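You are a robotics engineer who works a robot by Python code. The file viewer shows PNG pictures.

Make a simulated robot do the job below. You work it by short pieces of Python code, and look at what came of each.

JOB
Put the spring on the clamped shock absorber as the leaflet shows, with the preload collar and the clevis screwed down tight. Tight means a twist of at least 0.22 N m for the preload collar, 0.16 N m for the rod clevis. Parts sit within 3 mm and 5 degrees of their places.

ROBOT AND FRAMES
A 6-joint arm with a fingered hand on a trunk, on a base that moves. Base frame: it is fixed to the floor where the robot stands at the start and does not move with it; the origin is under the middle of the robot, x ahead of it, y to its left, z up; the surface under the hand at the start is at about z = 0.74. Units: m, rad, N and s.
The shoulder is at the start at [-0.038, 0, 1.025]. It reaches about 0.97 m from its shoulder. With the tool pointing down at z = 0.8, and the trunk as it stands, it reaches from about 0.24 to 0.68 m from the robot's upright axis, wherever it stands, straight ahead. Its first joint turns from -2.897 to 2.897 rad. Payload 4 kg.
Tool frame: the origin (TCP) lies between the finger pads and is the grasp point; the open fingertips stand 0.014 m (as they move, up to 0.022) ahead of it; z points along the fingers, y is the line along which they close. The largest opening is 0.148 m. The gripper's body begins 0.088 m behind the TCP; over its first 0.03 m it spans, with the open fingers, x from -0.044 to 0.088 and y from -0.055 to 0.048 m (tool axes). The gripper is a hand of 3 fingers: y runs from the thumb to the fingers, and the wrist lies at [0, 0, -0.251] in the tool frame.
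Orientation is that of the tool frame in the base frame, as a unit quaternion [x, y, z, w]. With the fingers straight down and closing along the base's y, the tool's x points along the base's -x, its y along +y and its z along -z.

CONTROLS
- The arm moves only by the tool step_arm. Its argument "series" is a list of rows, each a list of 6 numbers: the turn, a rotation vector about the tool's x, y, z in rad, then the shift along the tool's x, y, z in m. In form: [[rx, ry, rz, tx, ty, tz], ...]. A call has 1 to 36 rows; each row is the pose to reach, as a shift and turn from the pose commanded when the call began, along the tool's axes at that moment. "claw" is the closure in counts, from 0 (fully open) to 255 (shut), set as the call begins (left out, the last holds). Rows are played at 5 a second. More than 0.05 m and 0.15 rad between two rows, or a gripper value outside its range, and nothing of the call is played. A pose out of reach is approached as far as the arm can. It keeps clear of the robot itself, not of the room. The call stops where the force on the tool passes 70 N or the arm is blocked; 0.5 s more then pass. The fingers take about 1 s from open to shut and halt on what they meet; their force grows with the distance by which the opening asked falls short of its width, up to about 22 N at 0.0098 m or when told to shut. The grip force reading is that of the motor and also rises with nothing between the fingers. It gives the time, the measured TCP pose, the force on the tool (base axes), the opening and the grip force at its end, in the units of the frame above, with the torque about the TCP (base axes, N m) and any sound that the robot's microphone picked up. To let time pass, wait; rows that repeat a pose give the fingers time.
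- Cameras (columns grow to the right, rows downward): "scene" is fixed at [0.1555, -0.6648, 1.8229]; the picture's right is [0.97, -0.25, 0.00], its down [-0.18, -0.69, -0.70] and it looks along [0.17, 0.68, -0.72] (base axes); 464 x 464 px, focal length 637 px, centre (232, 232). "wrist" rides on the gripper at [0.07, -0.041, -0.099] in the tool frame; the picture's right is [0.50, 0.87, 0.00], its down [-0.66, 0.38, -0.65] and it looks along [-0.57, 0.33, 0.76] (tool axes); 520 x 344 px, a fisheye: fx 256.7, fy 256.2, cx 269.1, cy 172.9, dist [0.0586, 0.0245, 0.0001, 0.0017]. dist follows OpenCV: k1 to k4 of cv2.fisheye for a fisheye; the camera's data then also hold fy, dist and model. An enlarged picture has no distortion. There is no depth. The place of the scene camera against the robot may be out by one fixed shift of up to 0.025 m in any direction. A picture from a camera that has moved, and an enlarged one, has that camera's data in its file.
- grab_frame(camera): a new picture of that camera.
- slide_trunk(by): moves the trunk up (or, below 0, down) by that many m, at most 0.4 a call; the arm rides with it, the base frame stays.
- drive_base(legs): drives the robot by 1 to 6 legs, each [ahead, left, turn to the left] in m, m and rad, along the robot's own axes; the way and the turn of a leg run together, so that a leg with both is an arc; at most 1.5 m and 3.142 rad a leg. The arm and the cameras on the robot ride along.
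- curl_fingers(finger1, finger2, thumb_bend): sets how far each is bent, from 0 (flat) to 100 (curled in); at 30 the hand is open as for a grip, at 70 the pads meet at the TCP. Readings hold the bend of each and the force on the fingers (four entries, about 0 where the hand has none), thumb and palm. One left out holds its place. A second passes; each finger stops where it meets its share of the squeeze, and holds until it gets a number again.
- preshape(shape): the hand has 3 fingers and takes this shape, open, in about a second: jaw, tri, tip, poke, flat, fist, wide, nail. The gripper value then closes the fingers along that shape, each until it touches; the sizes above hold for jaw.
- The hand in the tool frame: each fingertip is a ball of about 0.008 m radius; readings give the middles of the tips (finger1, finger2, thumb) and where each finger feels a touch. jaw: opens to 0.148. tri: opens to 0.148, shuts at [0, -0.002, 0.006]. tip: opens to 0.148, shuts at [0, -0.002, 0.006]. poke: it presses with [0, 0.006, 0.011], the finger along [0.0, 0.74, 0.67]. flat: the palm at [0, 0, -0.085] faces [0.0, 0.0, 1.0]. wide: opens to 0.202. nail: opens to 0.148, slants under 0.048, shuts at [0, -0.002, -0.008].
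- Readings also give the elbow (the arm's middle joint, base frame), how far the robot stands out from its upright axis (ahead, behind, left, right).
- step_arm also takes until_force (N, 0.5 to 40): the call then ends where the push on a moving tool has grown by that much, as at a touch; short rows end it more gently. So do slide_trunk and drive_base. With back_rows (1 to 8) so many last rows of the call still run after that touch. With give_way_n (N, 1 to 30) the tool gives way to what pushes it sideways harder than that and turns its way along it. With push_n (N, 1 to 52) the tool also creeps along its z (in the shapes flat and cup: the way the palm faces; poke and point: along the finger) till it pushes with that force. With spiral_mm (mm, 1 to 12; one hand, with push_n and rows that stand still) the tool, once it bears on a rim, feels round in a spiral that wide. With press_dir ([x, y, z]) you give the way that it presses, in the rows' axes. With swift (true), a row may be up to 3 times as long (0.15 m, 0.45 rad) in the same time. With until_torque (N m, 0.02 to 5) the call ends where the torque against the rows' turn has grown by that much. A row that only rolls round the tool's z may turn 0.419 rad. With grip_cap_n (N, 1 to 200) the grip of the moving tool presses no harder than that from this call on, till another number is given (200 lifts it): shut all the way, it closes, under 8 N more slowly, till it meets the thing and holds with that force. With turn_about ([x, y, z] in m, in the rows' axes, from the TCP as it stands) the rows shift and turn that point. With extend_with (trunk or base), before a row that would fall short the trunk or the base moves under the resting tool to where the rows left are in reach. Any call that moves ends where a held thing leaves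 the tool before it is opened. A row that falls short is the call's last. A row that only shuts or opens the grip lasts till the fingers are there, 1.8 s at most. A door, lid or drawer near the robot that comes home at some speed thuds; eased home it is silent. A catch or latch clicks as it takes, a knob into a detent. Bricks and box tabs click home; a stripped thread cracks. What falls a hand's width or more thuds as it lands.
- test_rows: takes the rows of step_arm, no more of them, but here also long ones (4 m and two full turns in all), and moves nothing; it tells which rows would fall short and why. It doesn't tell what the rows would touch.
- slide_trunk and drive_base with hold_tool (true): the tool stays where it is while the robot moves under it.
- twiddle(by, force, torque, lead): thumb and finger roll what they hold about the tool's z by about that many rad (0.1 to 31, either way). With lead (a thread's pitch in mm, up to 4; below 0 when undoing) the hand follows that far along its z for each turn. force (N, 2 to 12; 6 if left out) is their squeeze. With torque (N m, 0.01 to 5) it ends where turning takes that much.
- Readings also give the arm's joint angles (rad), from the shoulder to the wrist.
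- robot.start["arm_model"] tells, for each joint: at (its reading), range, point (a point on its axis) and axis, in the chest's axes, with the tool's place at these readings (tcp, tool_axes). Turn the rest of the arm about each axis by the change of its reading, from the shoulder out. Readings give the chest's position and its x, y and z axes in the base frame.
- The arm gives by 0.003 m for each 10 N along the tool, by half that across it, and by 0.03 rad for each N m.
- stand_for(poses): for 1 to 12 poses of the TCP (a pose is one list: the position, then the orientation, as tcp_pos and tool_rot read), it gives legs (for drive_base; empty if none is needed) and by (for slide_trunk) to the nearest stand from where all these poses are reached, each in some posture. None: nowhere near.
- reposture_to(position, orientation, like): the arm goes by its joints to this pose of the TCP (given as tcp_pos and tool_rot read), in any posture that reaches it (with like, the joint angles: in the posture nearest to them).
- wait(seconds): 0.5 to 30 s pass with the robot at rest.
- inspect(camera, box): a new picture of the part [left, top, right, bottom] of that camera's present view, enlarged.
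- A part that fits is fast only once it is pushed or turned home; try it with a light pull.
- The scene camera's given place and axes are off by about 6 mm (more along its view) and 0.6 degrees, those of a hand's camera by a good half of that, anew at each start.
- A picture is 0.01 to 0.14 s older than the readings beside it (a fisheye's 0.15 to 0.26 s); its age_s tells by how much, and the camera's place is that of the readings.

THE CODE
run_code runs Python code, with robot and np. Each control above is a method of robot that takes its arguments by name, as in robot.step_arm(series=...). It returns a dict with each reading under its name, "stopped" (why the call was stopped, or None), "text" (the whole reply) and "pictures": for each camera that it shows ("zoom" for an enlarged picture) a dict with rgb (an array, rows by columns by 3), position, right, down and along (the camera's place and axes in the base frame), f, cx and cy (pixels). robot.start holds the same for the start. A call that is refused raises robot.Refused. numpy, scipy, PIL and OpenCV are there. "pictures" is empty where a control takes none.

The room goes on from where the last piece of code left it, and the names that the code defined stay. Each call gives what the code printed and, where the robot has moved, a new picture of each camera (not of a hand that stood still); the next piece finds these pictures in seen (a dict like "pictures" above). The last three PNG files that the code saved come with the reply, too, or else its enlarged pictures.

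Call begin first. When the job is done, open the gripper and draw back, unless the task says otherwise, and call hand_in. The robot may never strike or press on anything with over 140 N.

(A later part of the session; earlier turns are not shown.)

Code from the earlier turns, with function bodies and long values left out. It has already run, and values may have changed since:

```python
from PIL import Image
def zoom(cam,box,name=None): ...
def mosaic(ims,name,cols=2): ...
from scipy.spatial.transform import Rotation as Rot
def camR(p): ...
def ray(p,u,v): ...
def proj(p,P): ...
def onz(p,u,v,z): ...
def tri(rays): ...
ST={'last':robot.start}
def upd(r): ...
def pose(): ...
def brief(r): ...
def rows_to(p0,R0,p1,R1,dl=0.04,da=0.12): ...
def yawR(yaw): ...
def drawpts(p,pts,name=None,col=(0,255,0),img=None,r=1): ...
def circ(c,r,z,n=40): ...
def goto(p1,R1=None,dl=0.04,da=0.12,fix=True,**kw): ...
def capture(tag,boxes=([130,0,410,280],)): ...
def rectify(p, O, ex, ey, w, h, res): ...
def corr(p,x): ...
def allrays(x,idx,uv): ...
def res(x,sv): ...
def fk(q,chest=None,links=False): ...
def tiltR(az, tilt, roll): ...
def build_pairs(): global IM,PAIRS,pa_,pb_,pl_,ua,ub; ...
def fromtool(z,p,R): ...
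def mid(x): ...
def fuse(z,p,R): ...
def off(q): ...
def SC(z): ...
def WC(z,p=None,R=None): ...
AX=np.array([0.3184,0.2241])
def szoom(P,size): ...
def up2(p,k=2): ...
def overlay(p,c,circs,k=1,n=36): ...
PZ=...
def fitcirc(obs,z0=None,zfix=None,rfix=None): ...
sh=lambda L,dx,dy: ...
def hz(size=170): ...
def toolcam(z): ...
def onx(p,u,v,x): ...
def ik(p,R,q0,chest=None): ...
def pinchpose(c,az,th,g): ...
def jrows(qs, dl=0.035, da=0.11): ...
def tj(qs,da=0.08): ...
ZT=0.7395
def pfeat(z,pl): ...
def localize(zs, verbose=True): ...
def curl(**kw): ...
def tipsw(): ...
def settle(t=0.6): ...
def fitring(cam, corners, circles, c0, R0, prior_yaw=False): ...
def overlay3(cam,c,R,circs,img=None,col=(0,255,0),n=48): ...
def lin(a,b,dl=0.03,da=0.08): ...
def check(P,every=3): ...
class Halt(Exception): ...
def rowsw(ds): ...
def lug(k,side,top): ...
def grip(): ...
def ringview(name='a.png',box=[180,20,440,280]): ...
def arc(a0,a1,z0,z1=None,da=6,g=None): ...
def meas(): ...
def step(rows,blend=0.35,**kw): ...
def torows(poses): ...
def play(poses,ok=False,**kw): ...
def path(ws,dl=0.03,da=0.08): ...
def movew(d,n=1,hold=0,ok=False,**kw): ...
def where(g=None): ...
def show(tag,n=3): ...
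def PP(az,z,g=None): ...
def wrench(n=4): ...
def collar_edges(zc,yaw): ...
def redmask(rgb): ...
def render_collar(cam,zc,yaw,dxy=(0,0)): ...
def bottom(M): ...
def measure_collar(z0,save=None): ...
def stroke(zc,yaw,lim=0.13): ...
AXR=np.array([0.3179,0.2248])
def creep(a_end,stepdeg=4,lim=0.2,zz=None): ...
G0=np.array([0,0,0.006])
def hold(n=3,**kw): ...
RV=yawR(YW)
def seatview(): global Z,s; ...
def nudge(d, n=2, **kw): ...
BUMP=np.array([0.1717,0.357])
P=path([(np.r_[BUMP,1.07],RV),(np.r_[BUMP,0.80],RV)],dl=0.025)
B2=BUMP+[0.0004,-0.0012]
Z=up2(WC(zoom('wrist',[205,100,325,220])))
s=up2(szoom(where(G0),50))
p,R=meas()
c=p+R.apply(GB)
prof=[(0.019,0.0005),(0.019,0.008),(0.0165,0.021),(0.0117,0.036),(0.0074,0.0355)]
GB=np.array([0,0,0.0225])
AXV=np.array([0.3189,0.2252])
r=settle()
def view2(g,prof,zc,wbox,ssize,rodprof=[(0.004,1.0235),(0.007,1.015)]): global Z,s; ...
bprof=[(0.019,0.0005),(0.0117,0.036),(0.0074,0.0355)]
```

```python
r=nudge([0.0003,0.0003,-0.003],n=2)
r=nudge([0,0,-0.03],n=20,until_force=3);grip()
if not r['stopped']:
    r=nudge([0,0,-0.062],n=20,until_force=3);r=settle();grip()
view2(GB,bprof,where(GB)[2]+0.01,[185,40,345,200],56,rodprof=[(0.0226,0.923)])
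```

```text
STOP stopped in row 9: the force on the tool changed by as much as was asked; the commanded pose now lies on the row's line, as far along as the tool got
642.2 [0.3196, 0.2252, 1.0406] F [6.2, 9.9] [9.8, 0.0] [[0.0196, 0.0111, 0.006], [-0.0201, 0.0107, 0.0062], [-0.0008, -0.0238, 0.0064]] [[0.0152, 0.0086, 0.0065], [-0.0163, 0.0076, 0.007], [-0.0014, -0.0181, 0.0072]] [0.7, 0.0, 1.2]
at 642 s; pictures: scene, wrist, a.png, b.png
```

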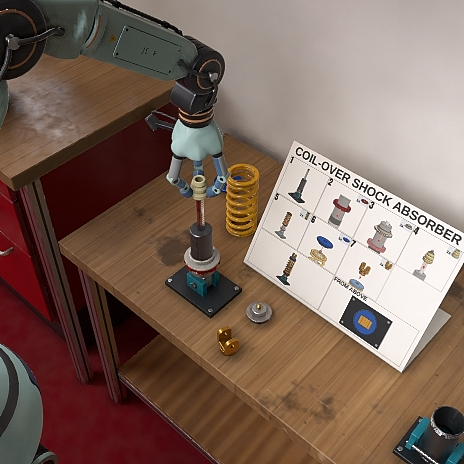

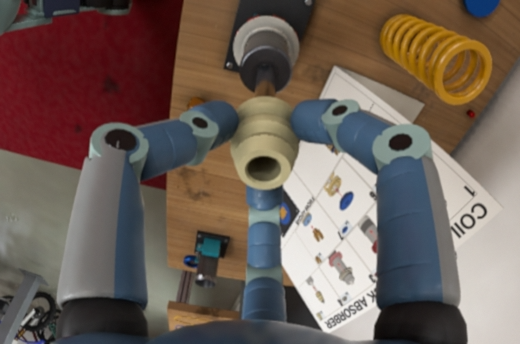

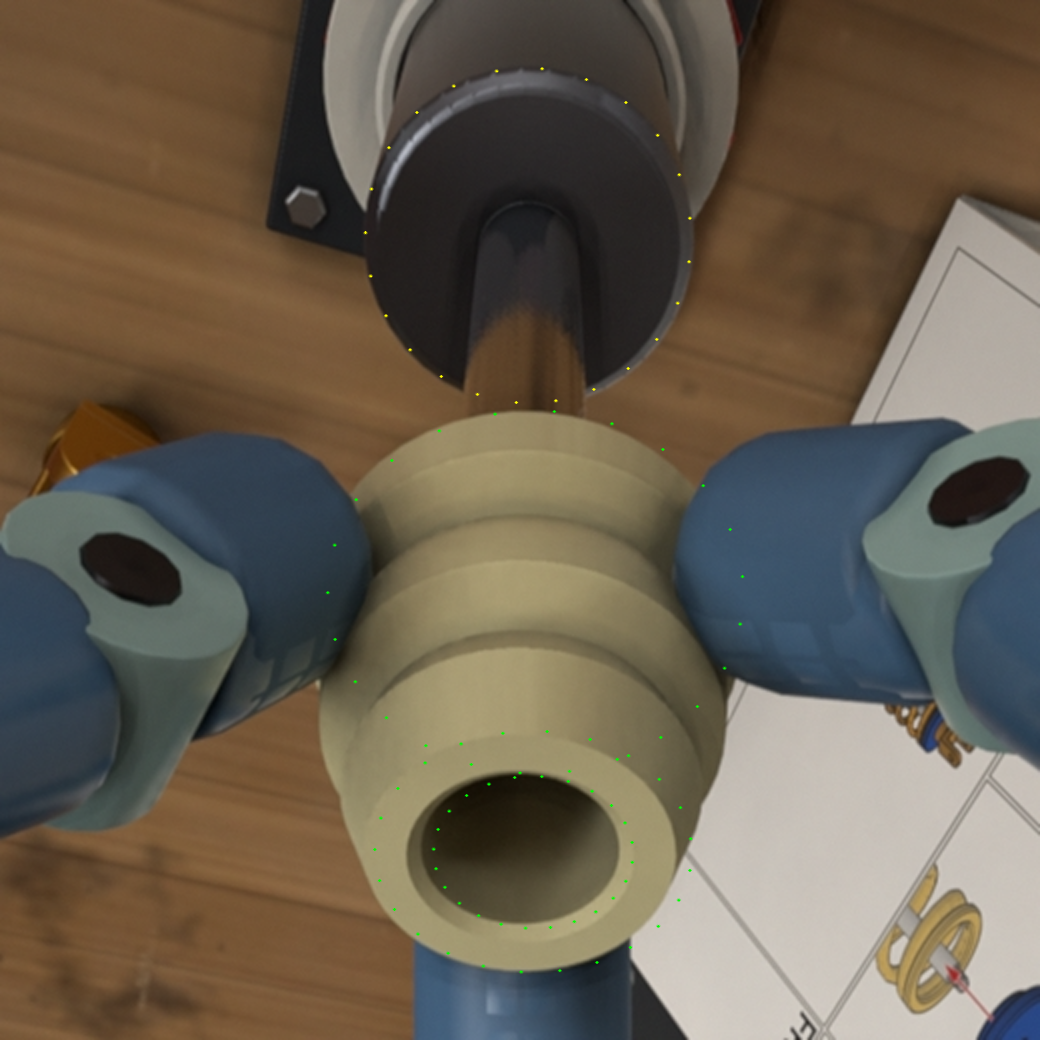

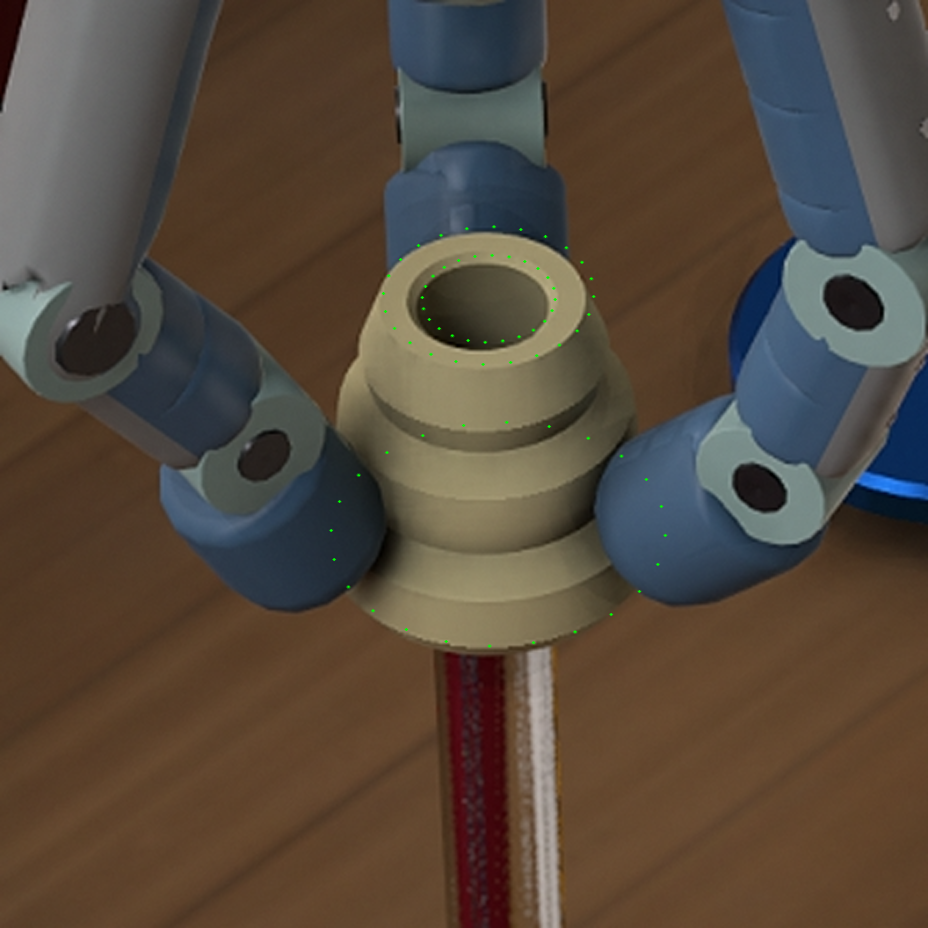

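```python
r=settle();grip()
r=nudge([-0.00035,-0.00016,0.001],n=2);r=settle();grip()
r=nudge([0,0,-0.012],n=16,until_force=3);r=settle();grip()
view2(GB,bprof,1.028,[185,40,345,200],56,rodprof=[(0.0226,0.923)])
```

```text
642.8 [0.3196, 0.2252, 1.0406] F [6.3, 9.8] [9.8, 0.0] [[0.0196, 0.0111, 0.006], [-0.0201, 0.0107, 0.0062], [-0.0008, -0.0238, 0.0064]] [[0.0151, 0.0092, 0.0071], [-0.0167, 0.0076, 0.0068], [-0.0009, -0.0181, 0.0068]] [0.5, -0.61, 0.8]
644.1 [0.3196, 0.2251, 1.0406] F [7.1, 10.0] [10.5, 0.1] [[0.0196, 0.0111, 0.006], [-0.0194, 0.011, 0.0061], [-0.0008, -0.0238, 0.0064]] [[0.0155, 0.0085, 0.0066], [-0.0155, 0.0074, 0.0067], [-0.001, -0.0185, 0.0077]] [0.4, -0.05, 0.36]
STOP stopped in row 3: the force on the tool changed by as much as was asked; the commanded pose now lies on the row's line, as far along as the tool got
645.9 [0.3196, 0.2252, 1.0402] F [5.6, 9.3] [9.2, 0.0] [[0.0196, 0.0111, 0.006], [-0.0201, 0.0112, 0.0066], [-0.0008, -0.0238, 0.0064]] [[0.0151, 0.0082, 0.0066], [-0.0151, 0.0083, 0.0069], [-0.0008, -0.0192, 0.0065]] [-0.48, -1.01, -0.5]
at 646 s; pictures: scene, wrist, a.png, b.png
```

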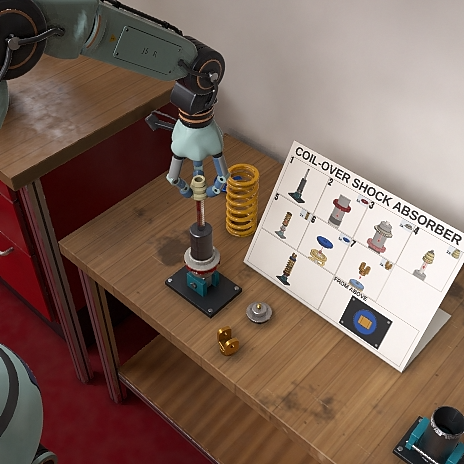

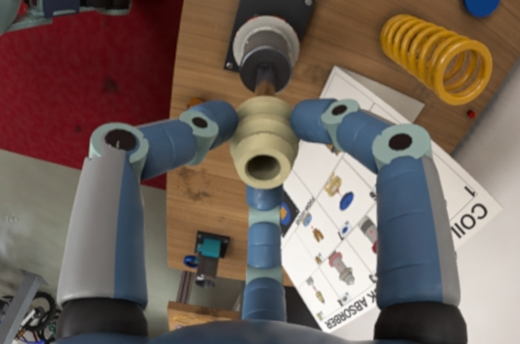

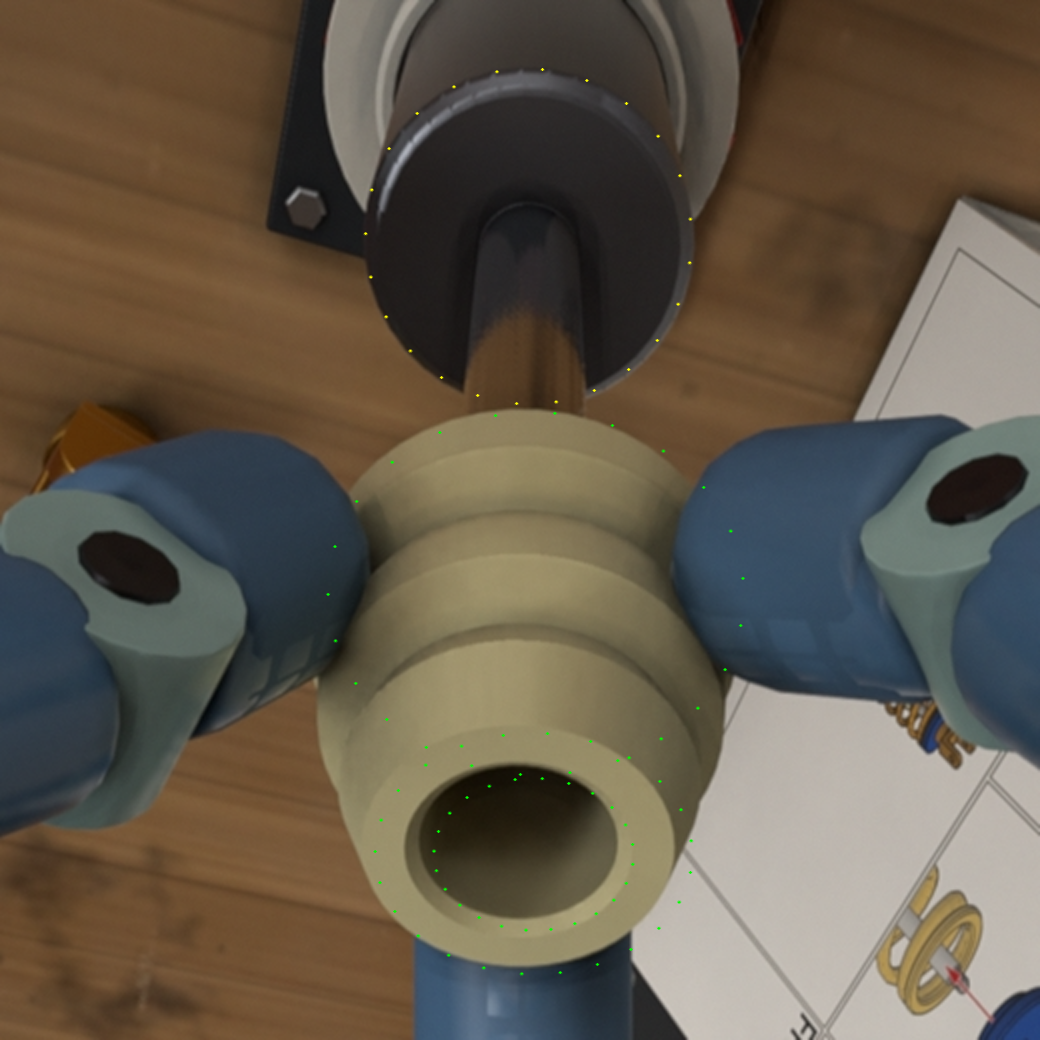

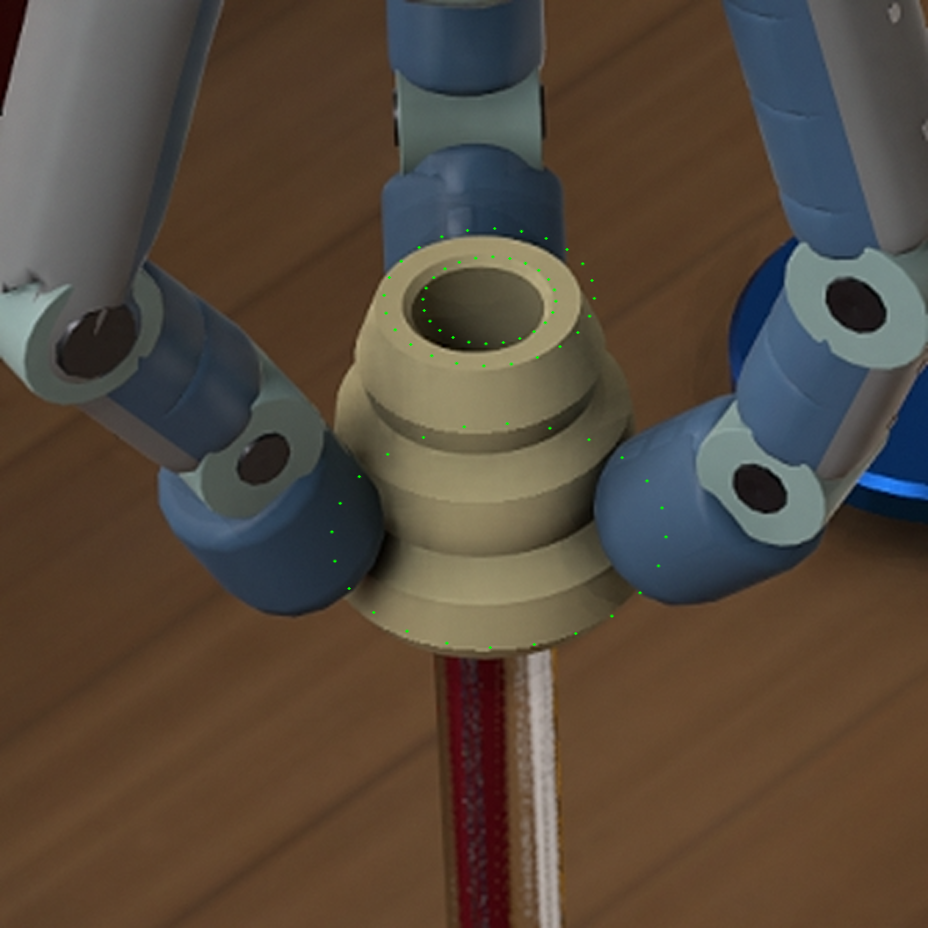

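```python
for k in range(4):
    r=nudge([0,0,-0.003],n=4,until_force=5);st=r['stopped'];r=settle();grip()
    if r['mean force'][2]>4: break
view2(GB,bprof,1.02,[185,40,345,200],56,rodprof=[(0.0226,0.923)])
```

```text
647.7 [0.3189, 0.2255, 1.0349] F [8.2, 11.8] [11.2, 0.1] [[0.0193, 0.0109, 0.006], [-0.0201, 0.0112, 0.0066], [-0.0005, -0.0227, 0.005]] [[0.0146, 0.0087, 0.0065], [-0.016, 0.0079, 0.0069], [-0.0007, -0.017, 0.0062]] [0.55, -1.04, 0.69]
649.8 [0.3191, 0.2241, 1.034] F [5.6, 7.9] [8.1, 0.0] [[0.0205, 0.011, 0.0063], [-0.0201, 0.0112, 0.0066], [0.0, -0.0229, 0.0065]] [[0.0153, 0.0083, 0.007], [-0.0158, 0.0073, 0.0077], [-0.0006, -0.0175, 0.0073]] [0.39, -0.97, 0.6]
651.9 [0.3199, 0.2257, 1.031] F [5.6, 8.1] [8.4, 0.1] [[0.0205, 0.011, 0.0063], [-0.0201, 0.0112, 0.0066], [0.0, -0.0229, 0.0065]] [[0.0142, 0.0083, 0.0063], [-0.0158, 0.0081, 0.0068], [-0.0008, -0.0179, 0.0073]] [0.02, -0.62, 0.08]
654.0 [0.3188, 0.2254, 1.0263] F [5.7, 7.7] [8.0, 0.1] [[0.0199, 0.0111, 0.0064], [-0.0201, 0.0112, 0.0066], [0.0, -0.0229, 0.0065]] [[0.0151, 0.0072, 0.0067], [-0.0163, 0.0077, 0.0067], [-0.0009, -0.0182, 0.0078]] [-0.05, -1.32, 0.71]
at 654 s; pictures: scene, wrist, a.png, b.png
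```

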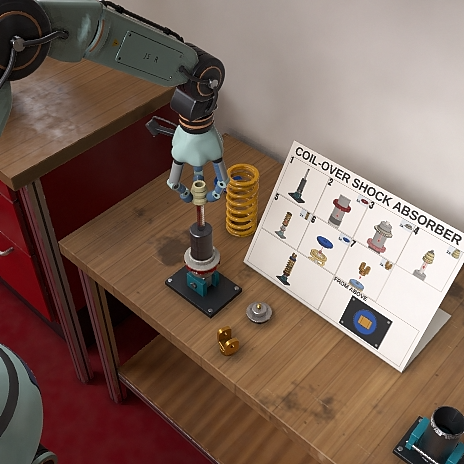

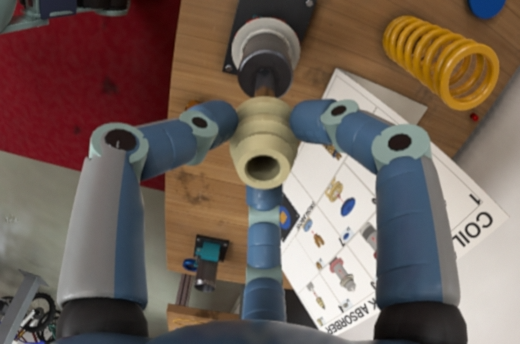

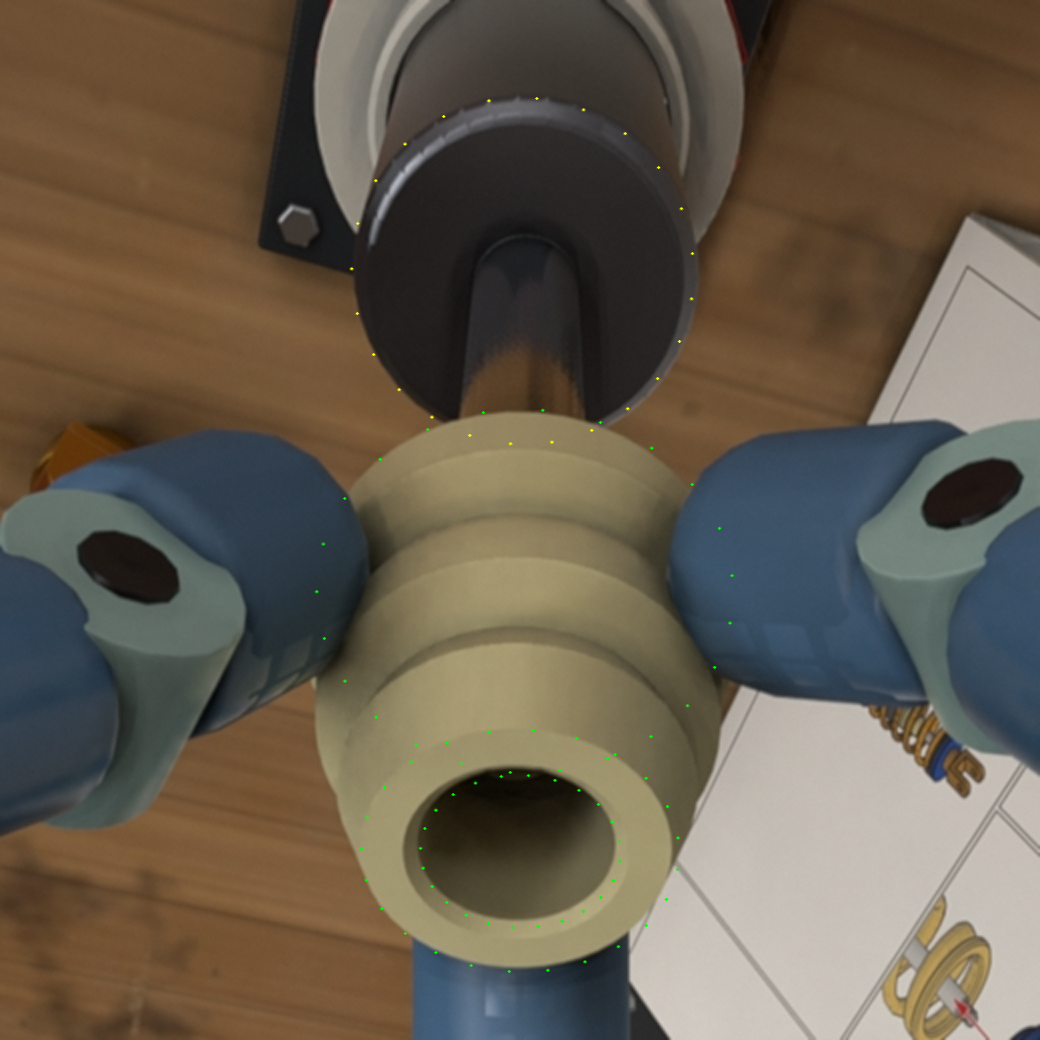

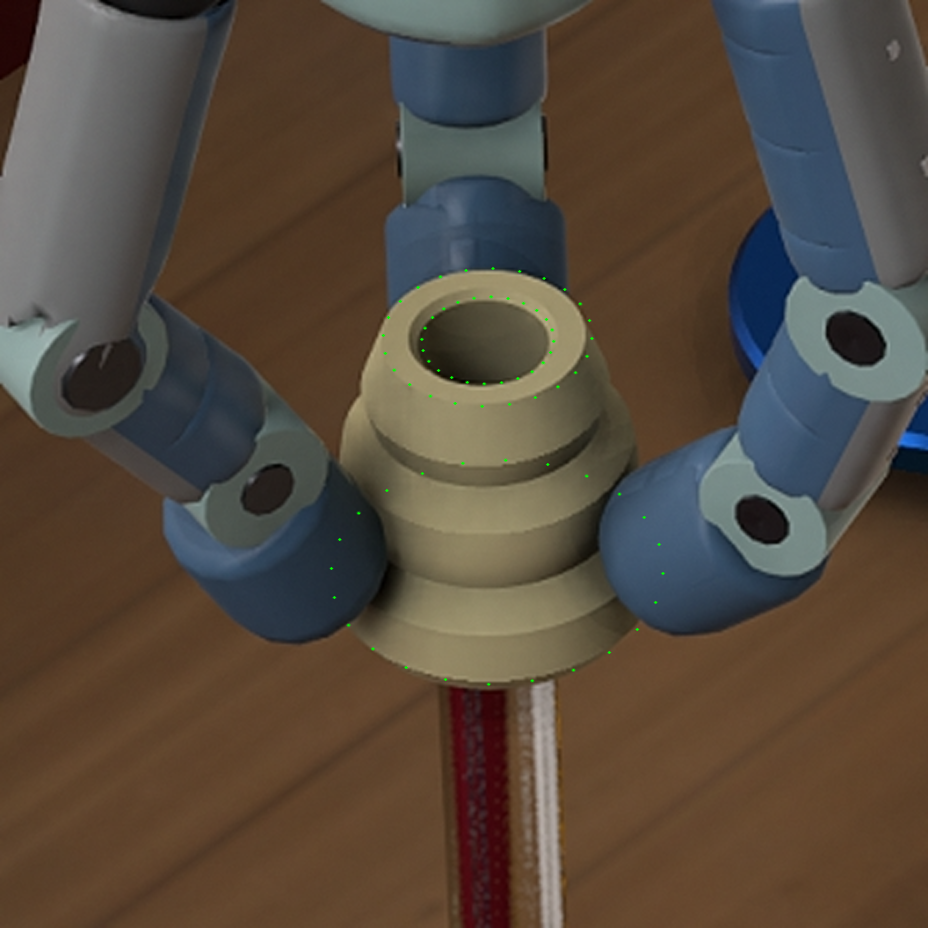

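```python
r=nudge([0,-0.0005,-0.07],n=28,until_force=5);r=settle();grip()
if r['tcp_pos'][2]<0.962:
    r=nudge([0,0,-0.016],n=20,until_force=5);r=settle();grip();print(where(GB))
view2(GB,bprof,0.94,[185,40,345,200],56,rodprof=[(0.0226,0.922),(0.019,0.9235)])
```

```text
660.6 [0.3186, 0.2255, 0.9597] F [7.4, 11.1] [11.1, 0.1] [[0.0192, 0.0113, 0.0044], [-0.0201, 0.0112, 0.0066], [0.0004, -0.0232, 0.0044]] [[0.0137, 0.0078, 0.0065], [-0.0165, 0.0078, 0.0072], [-0.0011, -0.0174, 0.0068]] [-0.34, -2.1, 0.49]
STOP stopped in row 12: the force on the tool changed by as much as was asked; the commanded pose now lies on the row's line, as far along as the tool got
664.2 [0.3172, 0.2242, 0.9492] F [5.4, 8.5] [8.2, 0.0] [[0.0203, 0.0108, 0.0062], [-0.0201, 0.0112, 0.0066], [0.0002, -0.023, 0.0066]] [[0.0152, 0.0082, 0.0076], [-0.0148, 0.0084, 0.0075], [-0.0012, -0.0173, 0.0072]] [0.13, 0.24, 1.9]
[0.3177 0.224  0.9268]
at 664 s; pictures: scene, wrist, a.png, b.png
```

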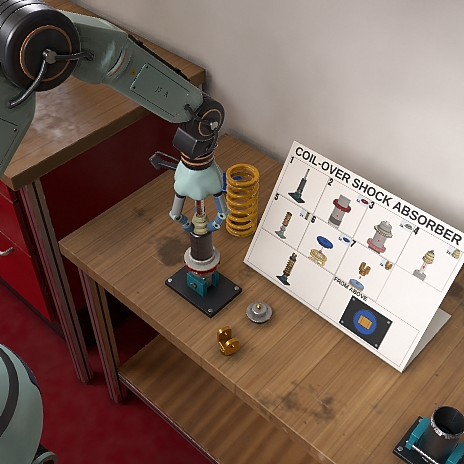

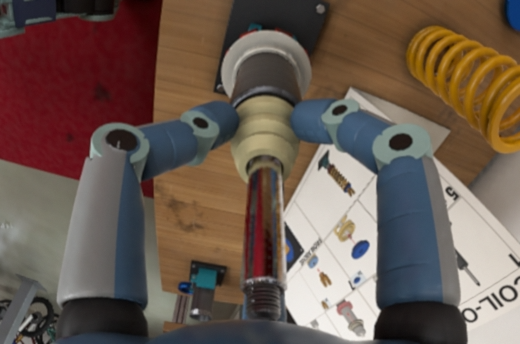

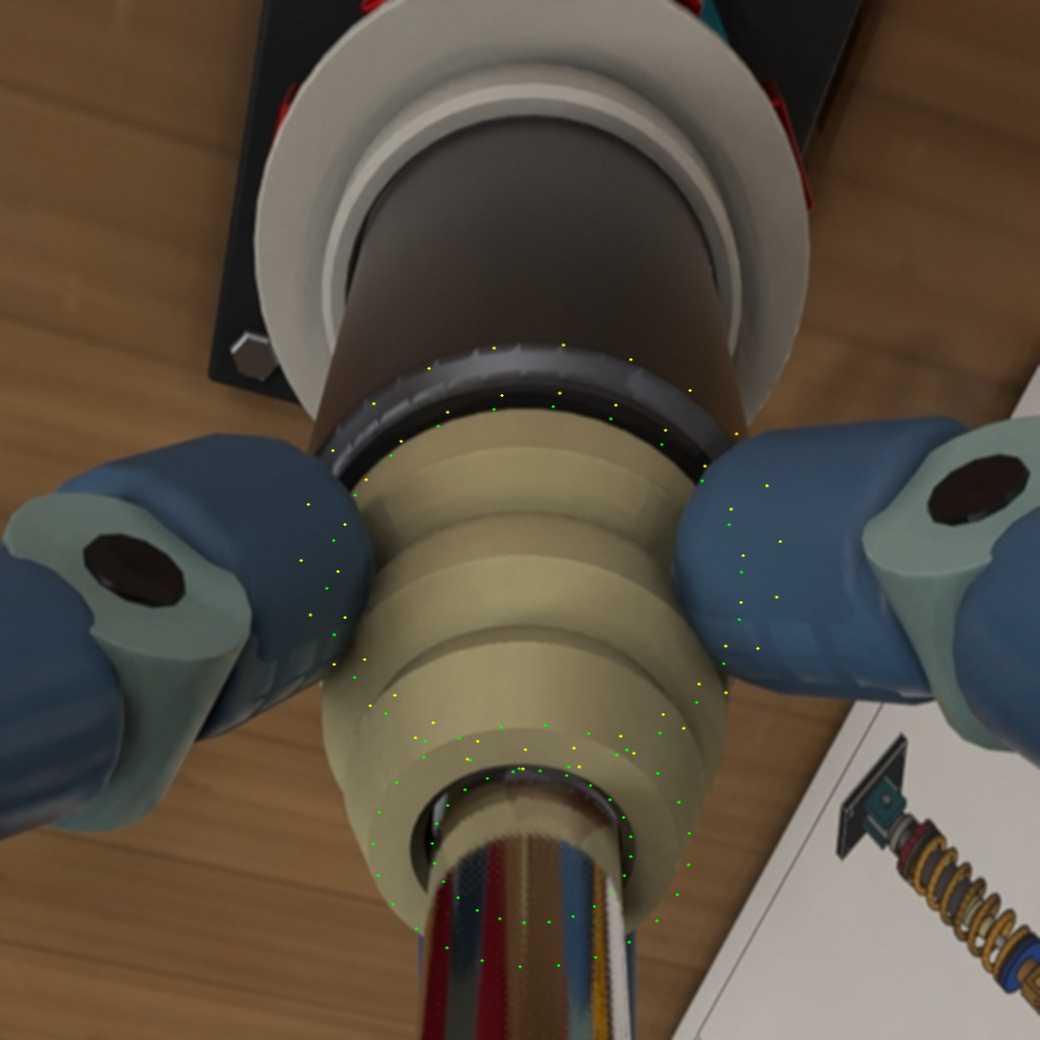

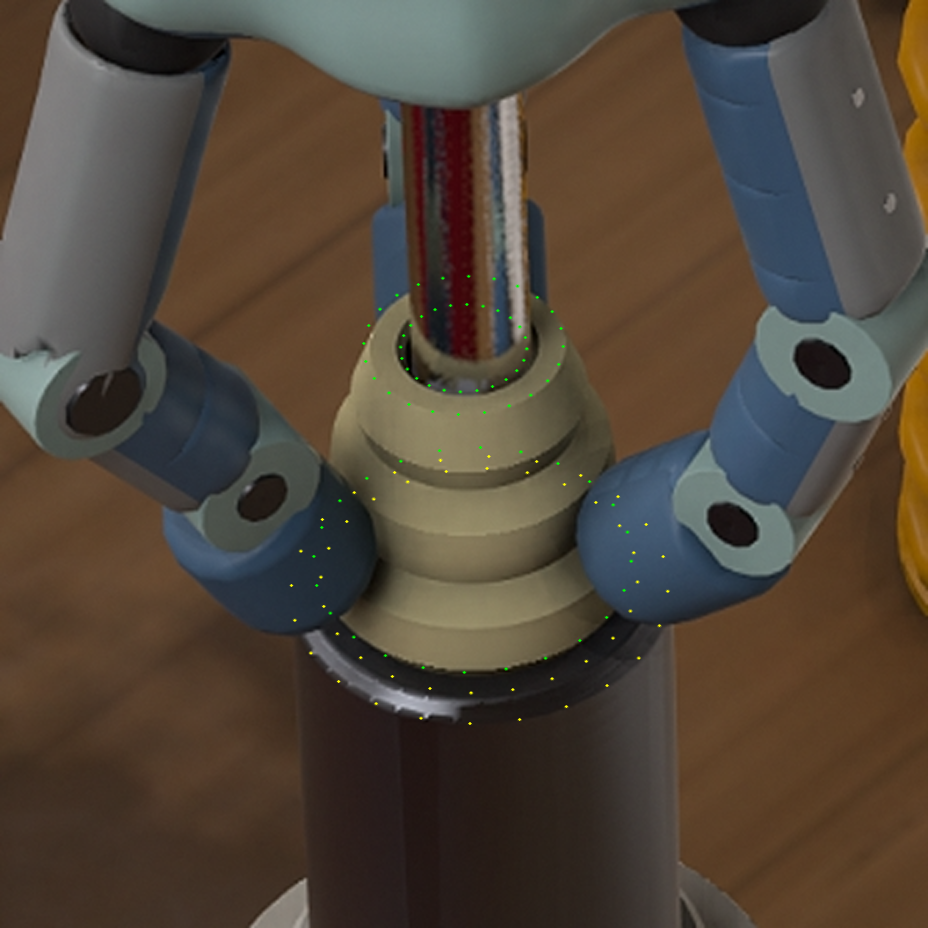

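```python
zs_=[]
for k in range(3):
    r=nudge([0,0,-0.0015],n=3,until_force=7);r=settle();grip();zs_.append(szoom([*AX,0.935],30)['rgb'])
    if r['mean force'][2]>6: break
r=nudge([0,0,0.001],n=1)
r=hold(6,claw=160);print(r['finger forces'],r['grip_width'])
r=play(path([(np.r_[AXR,1.07],RV)],dl=0.02));r=settle()
s=up2(szoom([*AX,0.94],36));Image.fromarray(overlay3(s,np.r_[AX,0.925],Rot.identity(),bprof+[(0.0205,0)],n=24)).save('a.png');mosaic(zs_,'b.png',3)
```

```text
666.1 [0.3175, 0.2246, 0.9491] F [7.5, 11.0] [10.6, 0.1] [[0.0203, 0.0108, 0.0062], [-0.0201, 0.0112, 0.0066], [-0.0005, -0.0219, 0.0047]] [[0.0155, 0.0077, 0.0074], [-0.0148, 0.007, 0.0072], [-0.0005, -0.017, 0.0067]] [0.35, -0.45, 2.91]
667.6 [0.3174, 0.2246, 0.9489] F [7.9, 11.3] [10.9, 0.2] [[0.0203, 0.0108, 0.0062], [-0.0201, 0.0112, 0.0066], [-0.0005, -0.0219, 0.0047]] [[0.0154, 0.0093, 0.0067], [-0.0163, 0.0075, 0.0075], [-0.0011, -0.0169, 0.0071]] [0.11, -0.16, 4.81]
669.2 [0.3173, 0.2243, 0.9487] F [9.6, 11.9] [11.4, 0.1] [[0.0202, 0.0108, 0.0054], [-0.0191, 0.0122, 0.0057], [-0.0005, -0.0223, 0.0044]] [[0.0144, 0.0087, 0.0073], [-0.0147, 0.0092, 0.0068], [-0.0012, -0.017, 0.0068]] [1.03, 1.85, 7.49]
[0.0, 0.0, 0.1, 0.1, 0.0, 0.0] 0.0549
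at 675 s; pictures: scene, wrist, a.png, b.png
```

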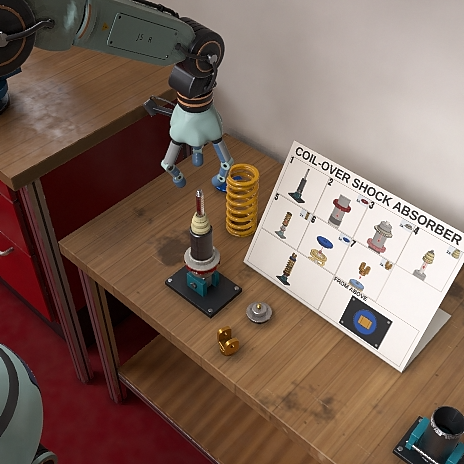

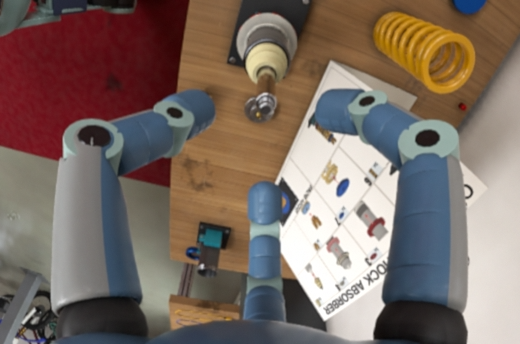

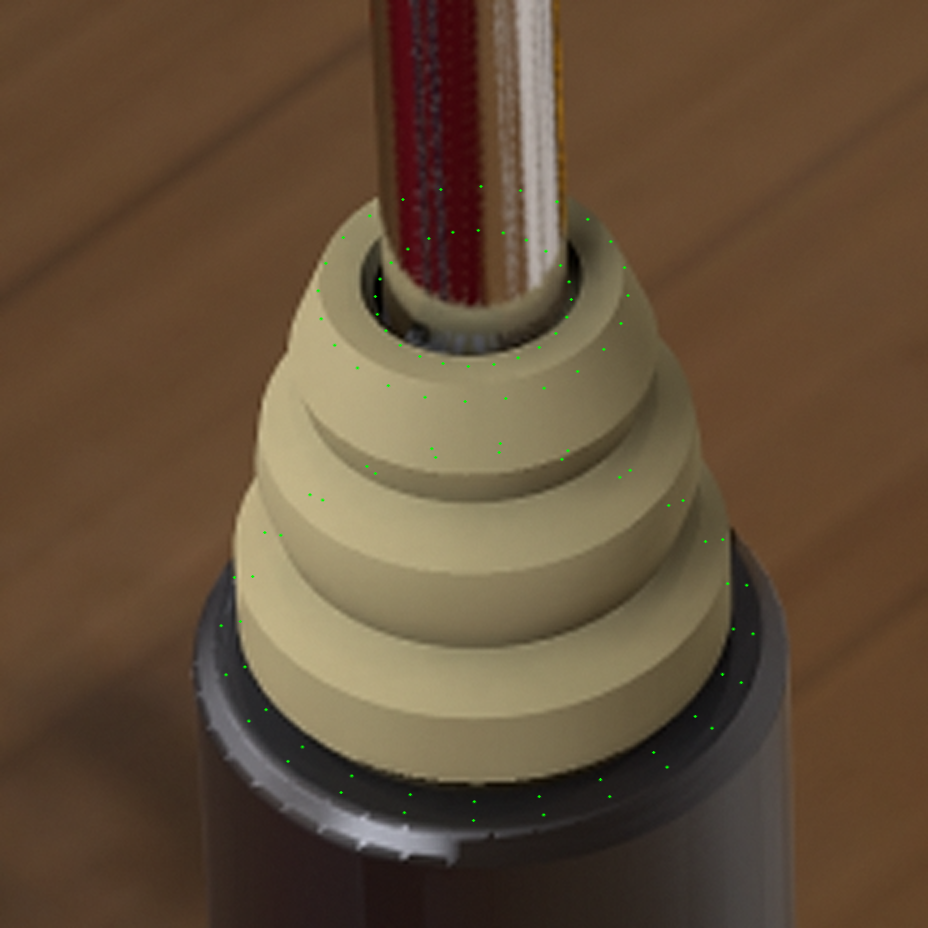

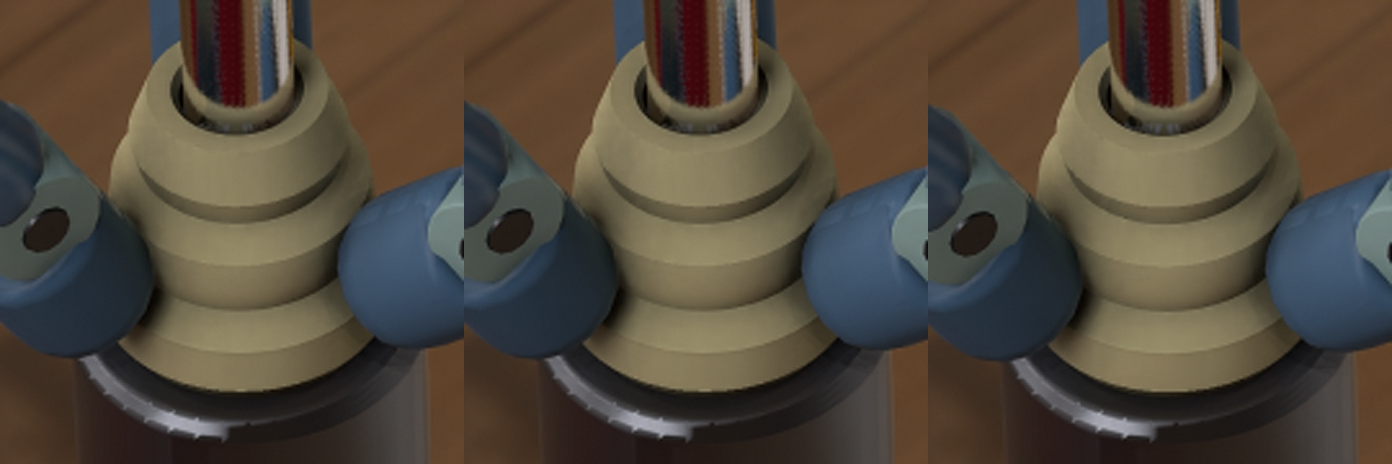

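```python
AXB=np.array([0.3181,0.2246])
r=play(path([(np.r_[AXB,0.9505],RV)],dl=0.008),until_force=3);r=hold(2)
r=hold(9,claw=255,grip_cap_n=20);r=settle();grip()
zs_=[szoom([*AX,0.935],30)['rgb']]
for k in range(8):
    r=nudge([0,0,-0.002],n=3,until_force=8);snd=[l for l in r['text'].split('\n') if 'sound' in l or 'click' in l];r=settle();grip();print(snd);zs_.append(szoom([*AX,0.935],30)['rgb'])
    if r['mean force'][2]>19: break
mosaic(zs_,'b.png',3)
```

```text
684.2 [0.3174, 0.2239, 0.9487] F [16.0, 18.0] [18.0, 0.1] [[0.0189, 0.0106, 0.0052], [-0.0199, 0.0124, 0.0056], [0.0, -0.0213, 0.005]] [[0.015, 0.0086, 0.0058], [-0.0157, 0.0089, 0.0058], [-0.0003, -0.0159, 0.0064]] [0.08, -0.46, 0.14]
685.8 [0.3177, 0.2247, 0.9484] F [15.1, 19.2] [20.1, 0.1] [[0.018, 0.0113, 0.0056], [-0.0198, 0.0118, 0.005], [0.0, -0.0213, 0.005]] [[0.0142, 0.0094, 0.0053], [-0.0169, 0.0092, 0.0061], [-0.0012, -0.017, 0.006]] [-0.52, -2.19, 2.31]
[]
687.4 [0.3181, 0.2249, 0.9481] F [15.5, 19.6] [22.4, 0.0] [[0.018, 0.0113, 0.0056], [-0.0194, 0.0107, 0.0049], [0.0, -0.0213, 0.005]] [[0.0142, 0.0078, 0.0063], [-0.0169, 0.0077, 0.0063], [-0.0008, -0.0171, 0.0066]] [-2.27, -2.57, 7.42]
[]
689.0 [0.3182, 0.2249, 0.948] F [15.7, 19.9] [23.7, 0.1] [[0.018, 0.0113, 0.0056], [-0.0194, 0.0107, 0.0049], [0.0, -0.0213, 0.0047]] [[0.0137, 0.0082, 0.0056], [-0.0168, 0.0077, 0.0055], [-0.0014, -0.0168, 0.0054]] [-3.68, -2.48, 9.17]
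[]
690.6 [0.3176, 0.2262, 0.9484] F [17.5, 20.8] [23.7, 0.1] [[0.0188, 0.0094, 0.0056], [-0.0194, 0.0107, 0.0049], [0.0, -0.0213, 0.0047]] [[0.0152, 0.0078, 0.006], [-0.0154, 0.0082, 0.0053], [-0.0013, -0.0169, 0.0066]] [-1.34, -0.83, 13.45]
[]
692.3 [0.3176, 0.2262, 0.948] F [19.8, 23.1] [24.5, 0.0] [[0.0192, 0.01, 0.0043], [-0.0194, 0.0107, 0.0049], [0.0, -0.0213, 0.0047]] [[0.0158, 0.0084, 0.0053], [-0.0149, 0.0086, 0.0055], [-0.0007, -0.017, 0.0069]] [-1.8, -0.68, 18.43]
[]
693.9 [0.3188, 0.2251, 0.9467] F [20.8, 24.2] [24.8, 0.0] [[0.019, 0.0107, 0.004], [-0.0205, 0.0122, 0.0049], [0.0003, -0.0203, 0.0049]] [[0.0152, 0.0087, 0.0055], [-0.016, 0.0089, 0.006], [-0.0004, -0.0172, 0.0057]] [-1.22, 0.97, 22.59]
[]
at 694 s; pictures: scene, wrist, b.png
```

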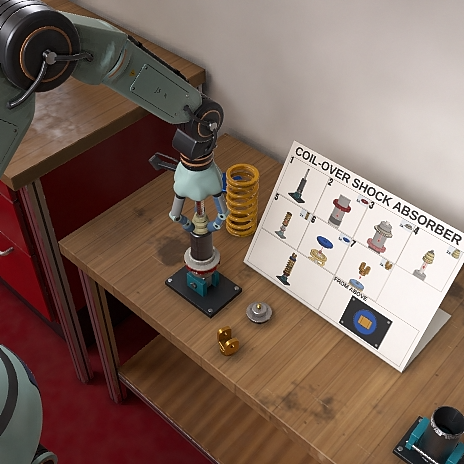

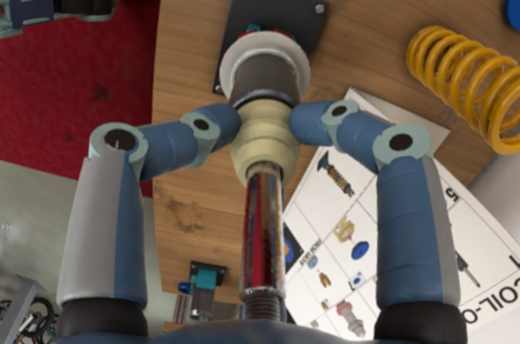

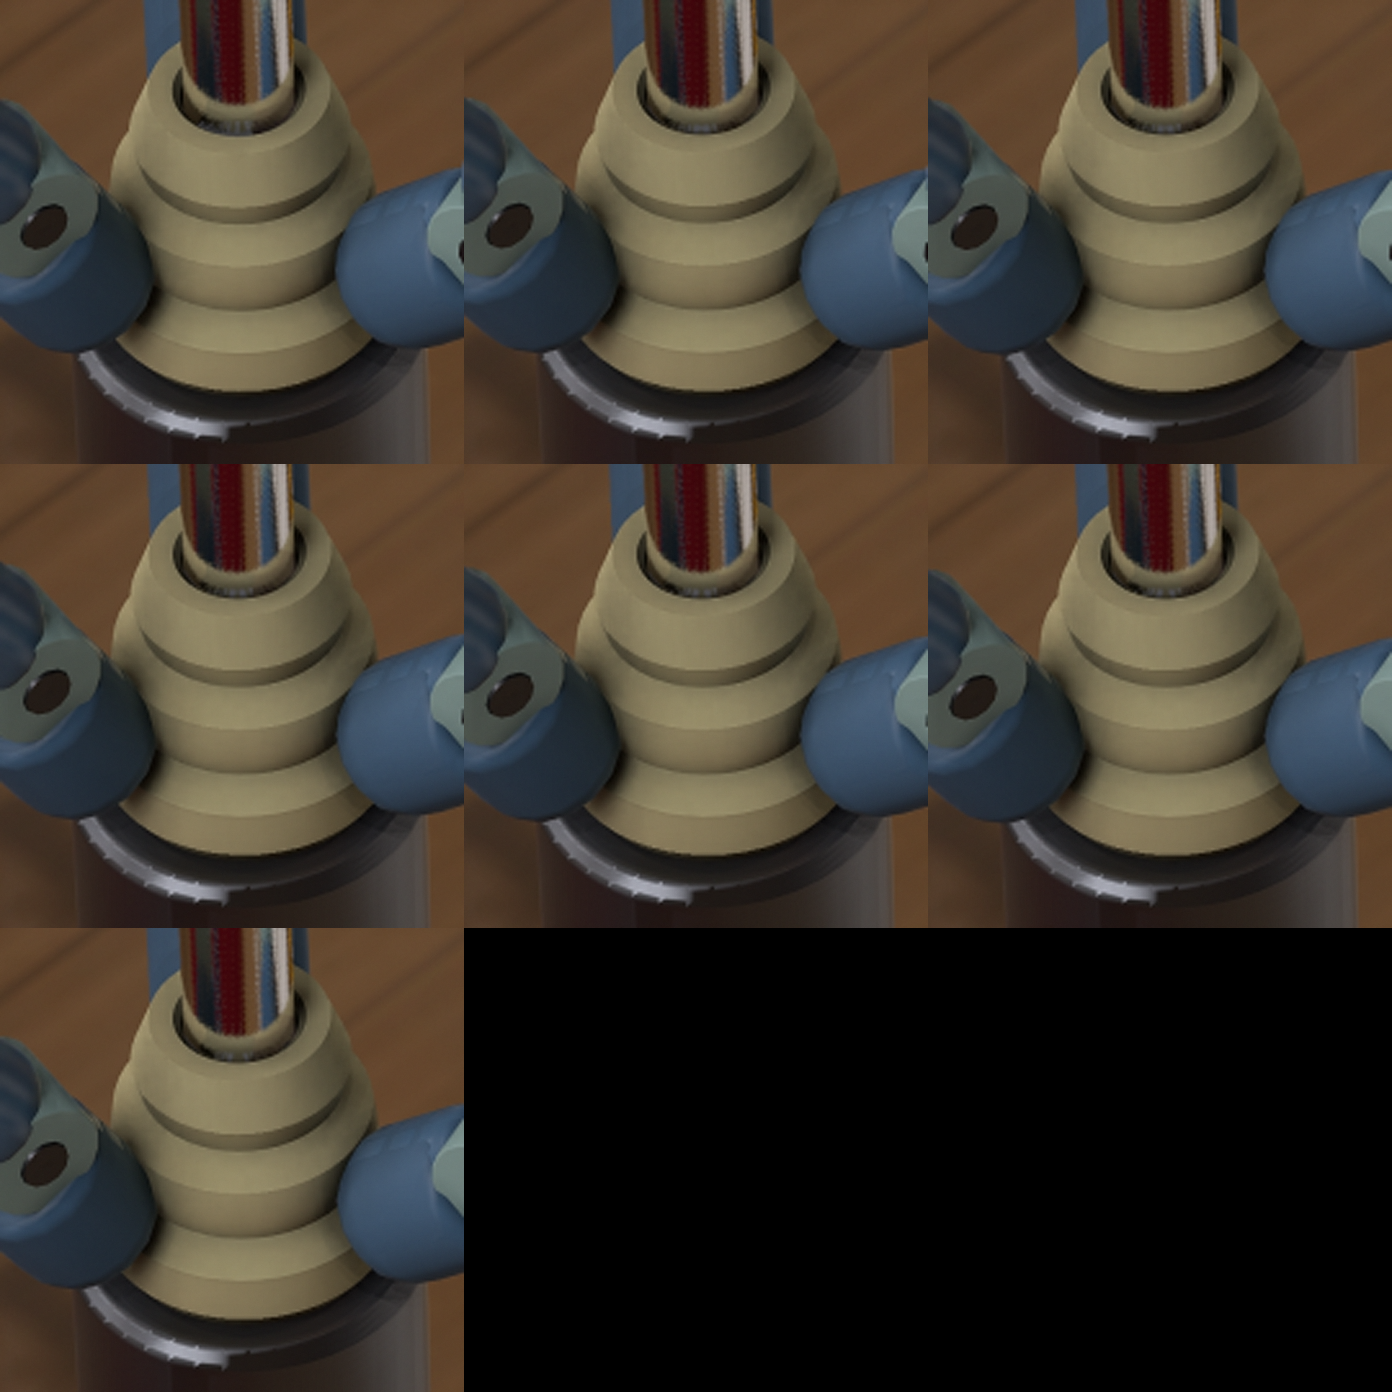

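```python
r=nudge([0,0,0.0105],n=5);r=settle();grip()
r=hold(6,claw=160);print(r['finger forces'],r['grip_width'])
ST['cmd']=meas()
r=play(path([(np.r_[AXR,1.09],RV)],dl=0.02));r=settle()
s=up2(szoom([*AX,0.94],36));Image.fromarray(overlay3(s,np.r_[AX,0.9269],Rot.identity(),bprof,n=24)).save('a.png')
SPR=np.array([0.4482,0.3886]);BLU=np.array([0.4535,0.5415])
Q=list(map(float,RV.as_quat()))
for name,poses in [('spring',[[*SPR,0.89],[*SPR,0.97],[0.38,0.30,1.2],[*AX,1.2],[*AX,0.99]]),('blue',[[*BLU,0.752],[*BLU,0.85],[0.40,0.4,1.07],[*AX,1.07]]),('both',[[*SPR,0.89],[*SPR,0.97],[*BLU,0.752],[*BLU,0.85],[*AX,1.2],[*AX,0.99]])]:
    print(name,robot.stand_for(poses=[list(map(float,p))+Q for p in poses])['text'])
```

```text
695.9 [0.3172, 0.2244, 0.9486] F [17.7, 19.7] [18.9, 0.1] [[0.019, 0.0107, 0.004], [-0.0205, 0.0122, 0.0049], [0.0003, -0.0203, 0.0049]] [[0.0151, 0.0079, 0.0048], [-0.016, 0.0088, 0.0057], [-0.0011, -0.0173, 0.0058]] [-0.38, 0.46, 2.08]
[0.0, 0.1, 0.0, 0.1, 0.0, 0.1] 0.0545
spring legs: [[0.15, 0.0, 0.0]]
by: 0.0
blue legs: [[0.3, -0.15, 0.0]]
by: 0.0
both legs: [[0.225, 0.0, 0.0]]
by: 0.0
at 701 s; pictures: scene, wrist, a.png
```

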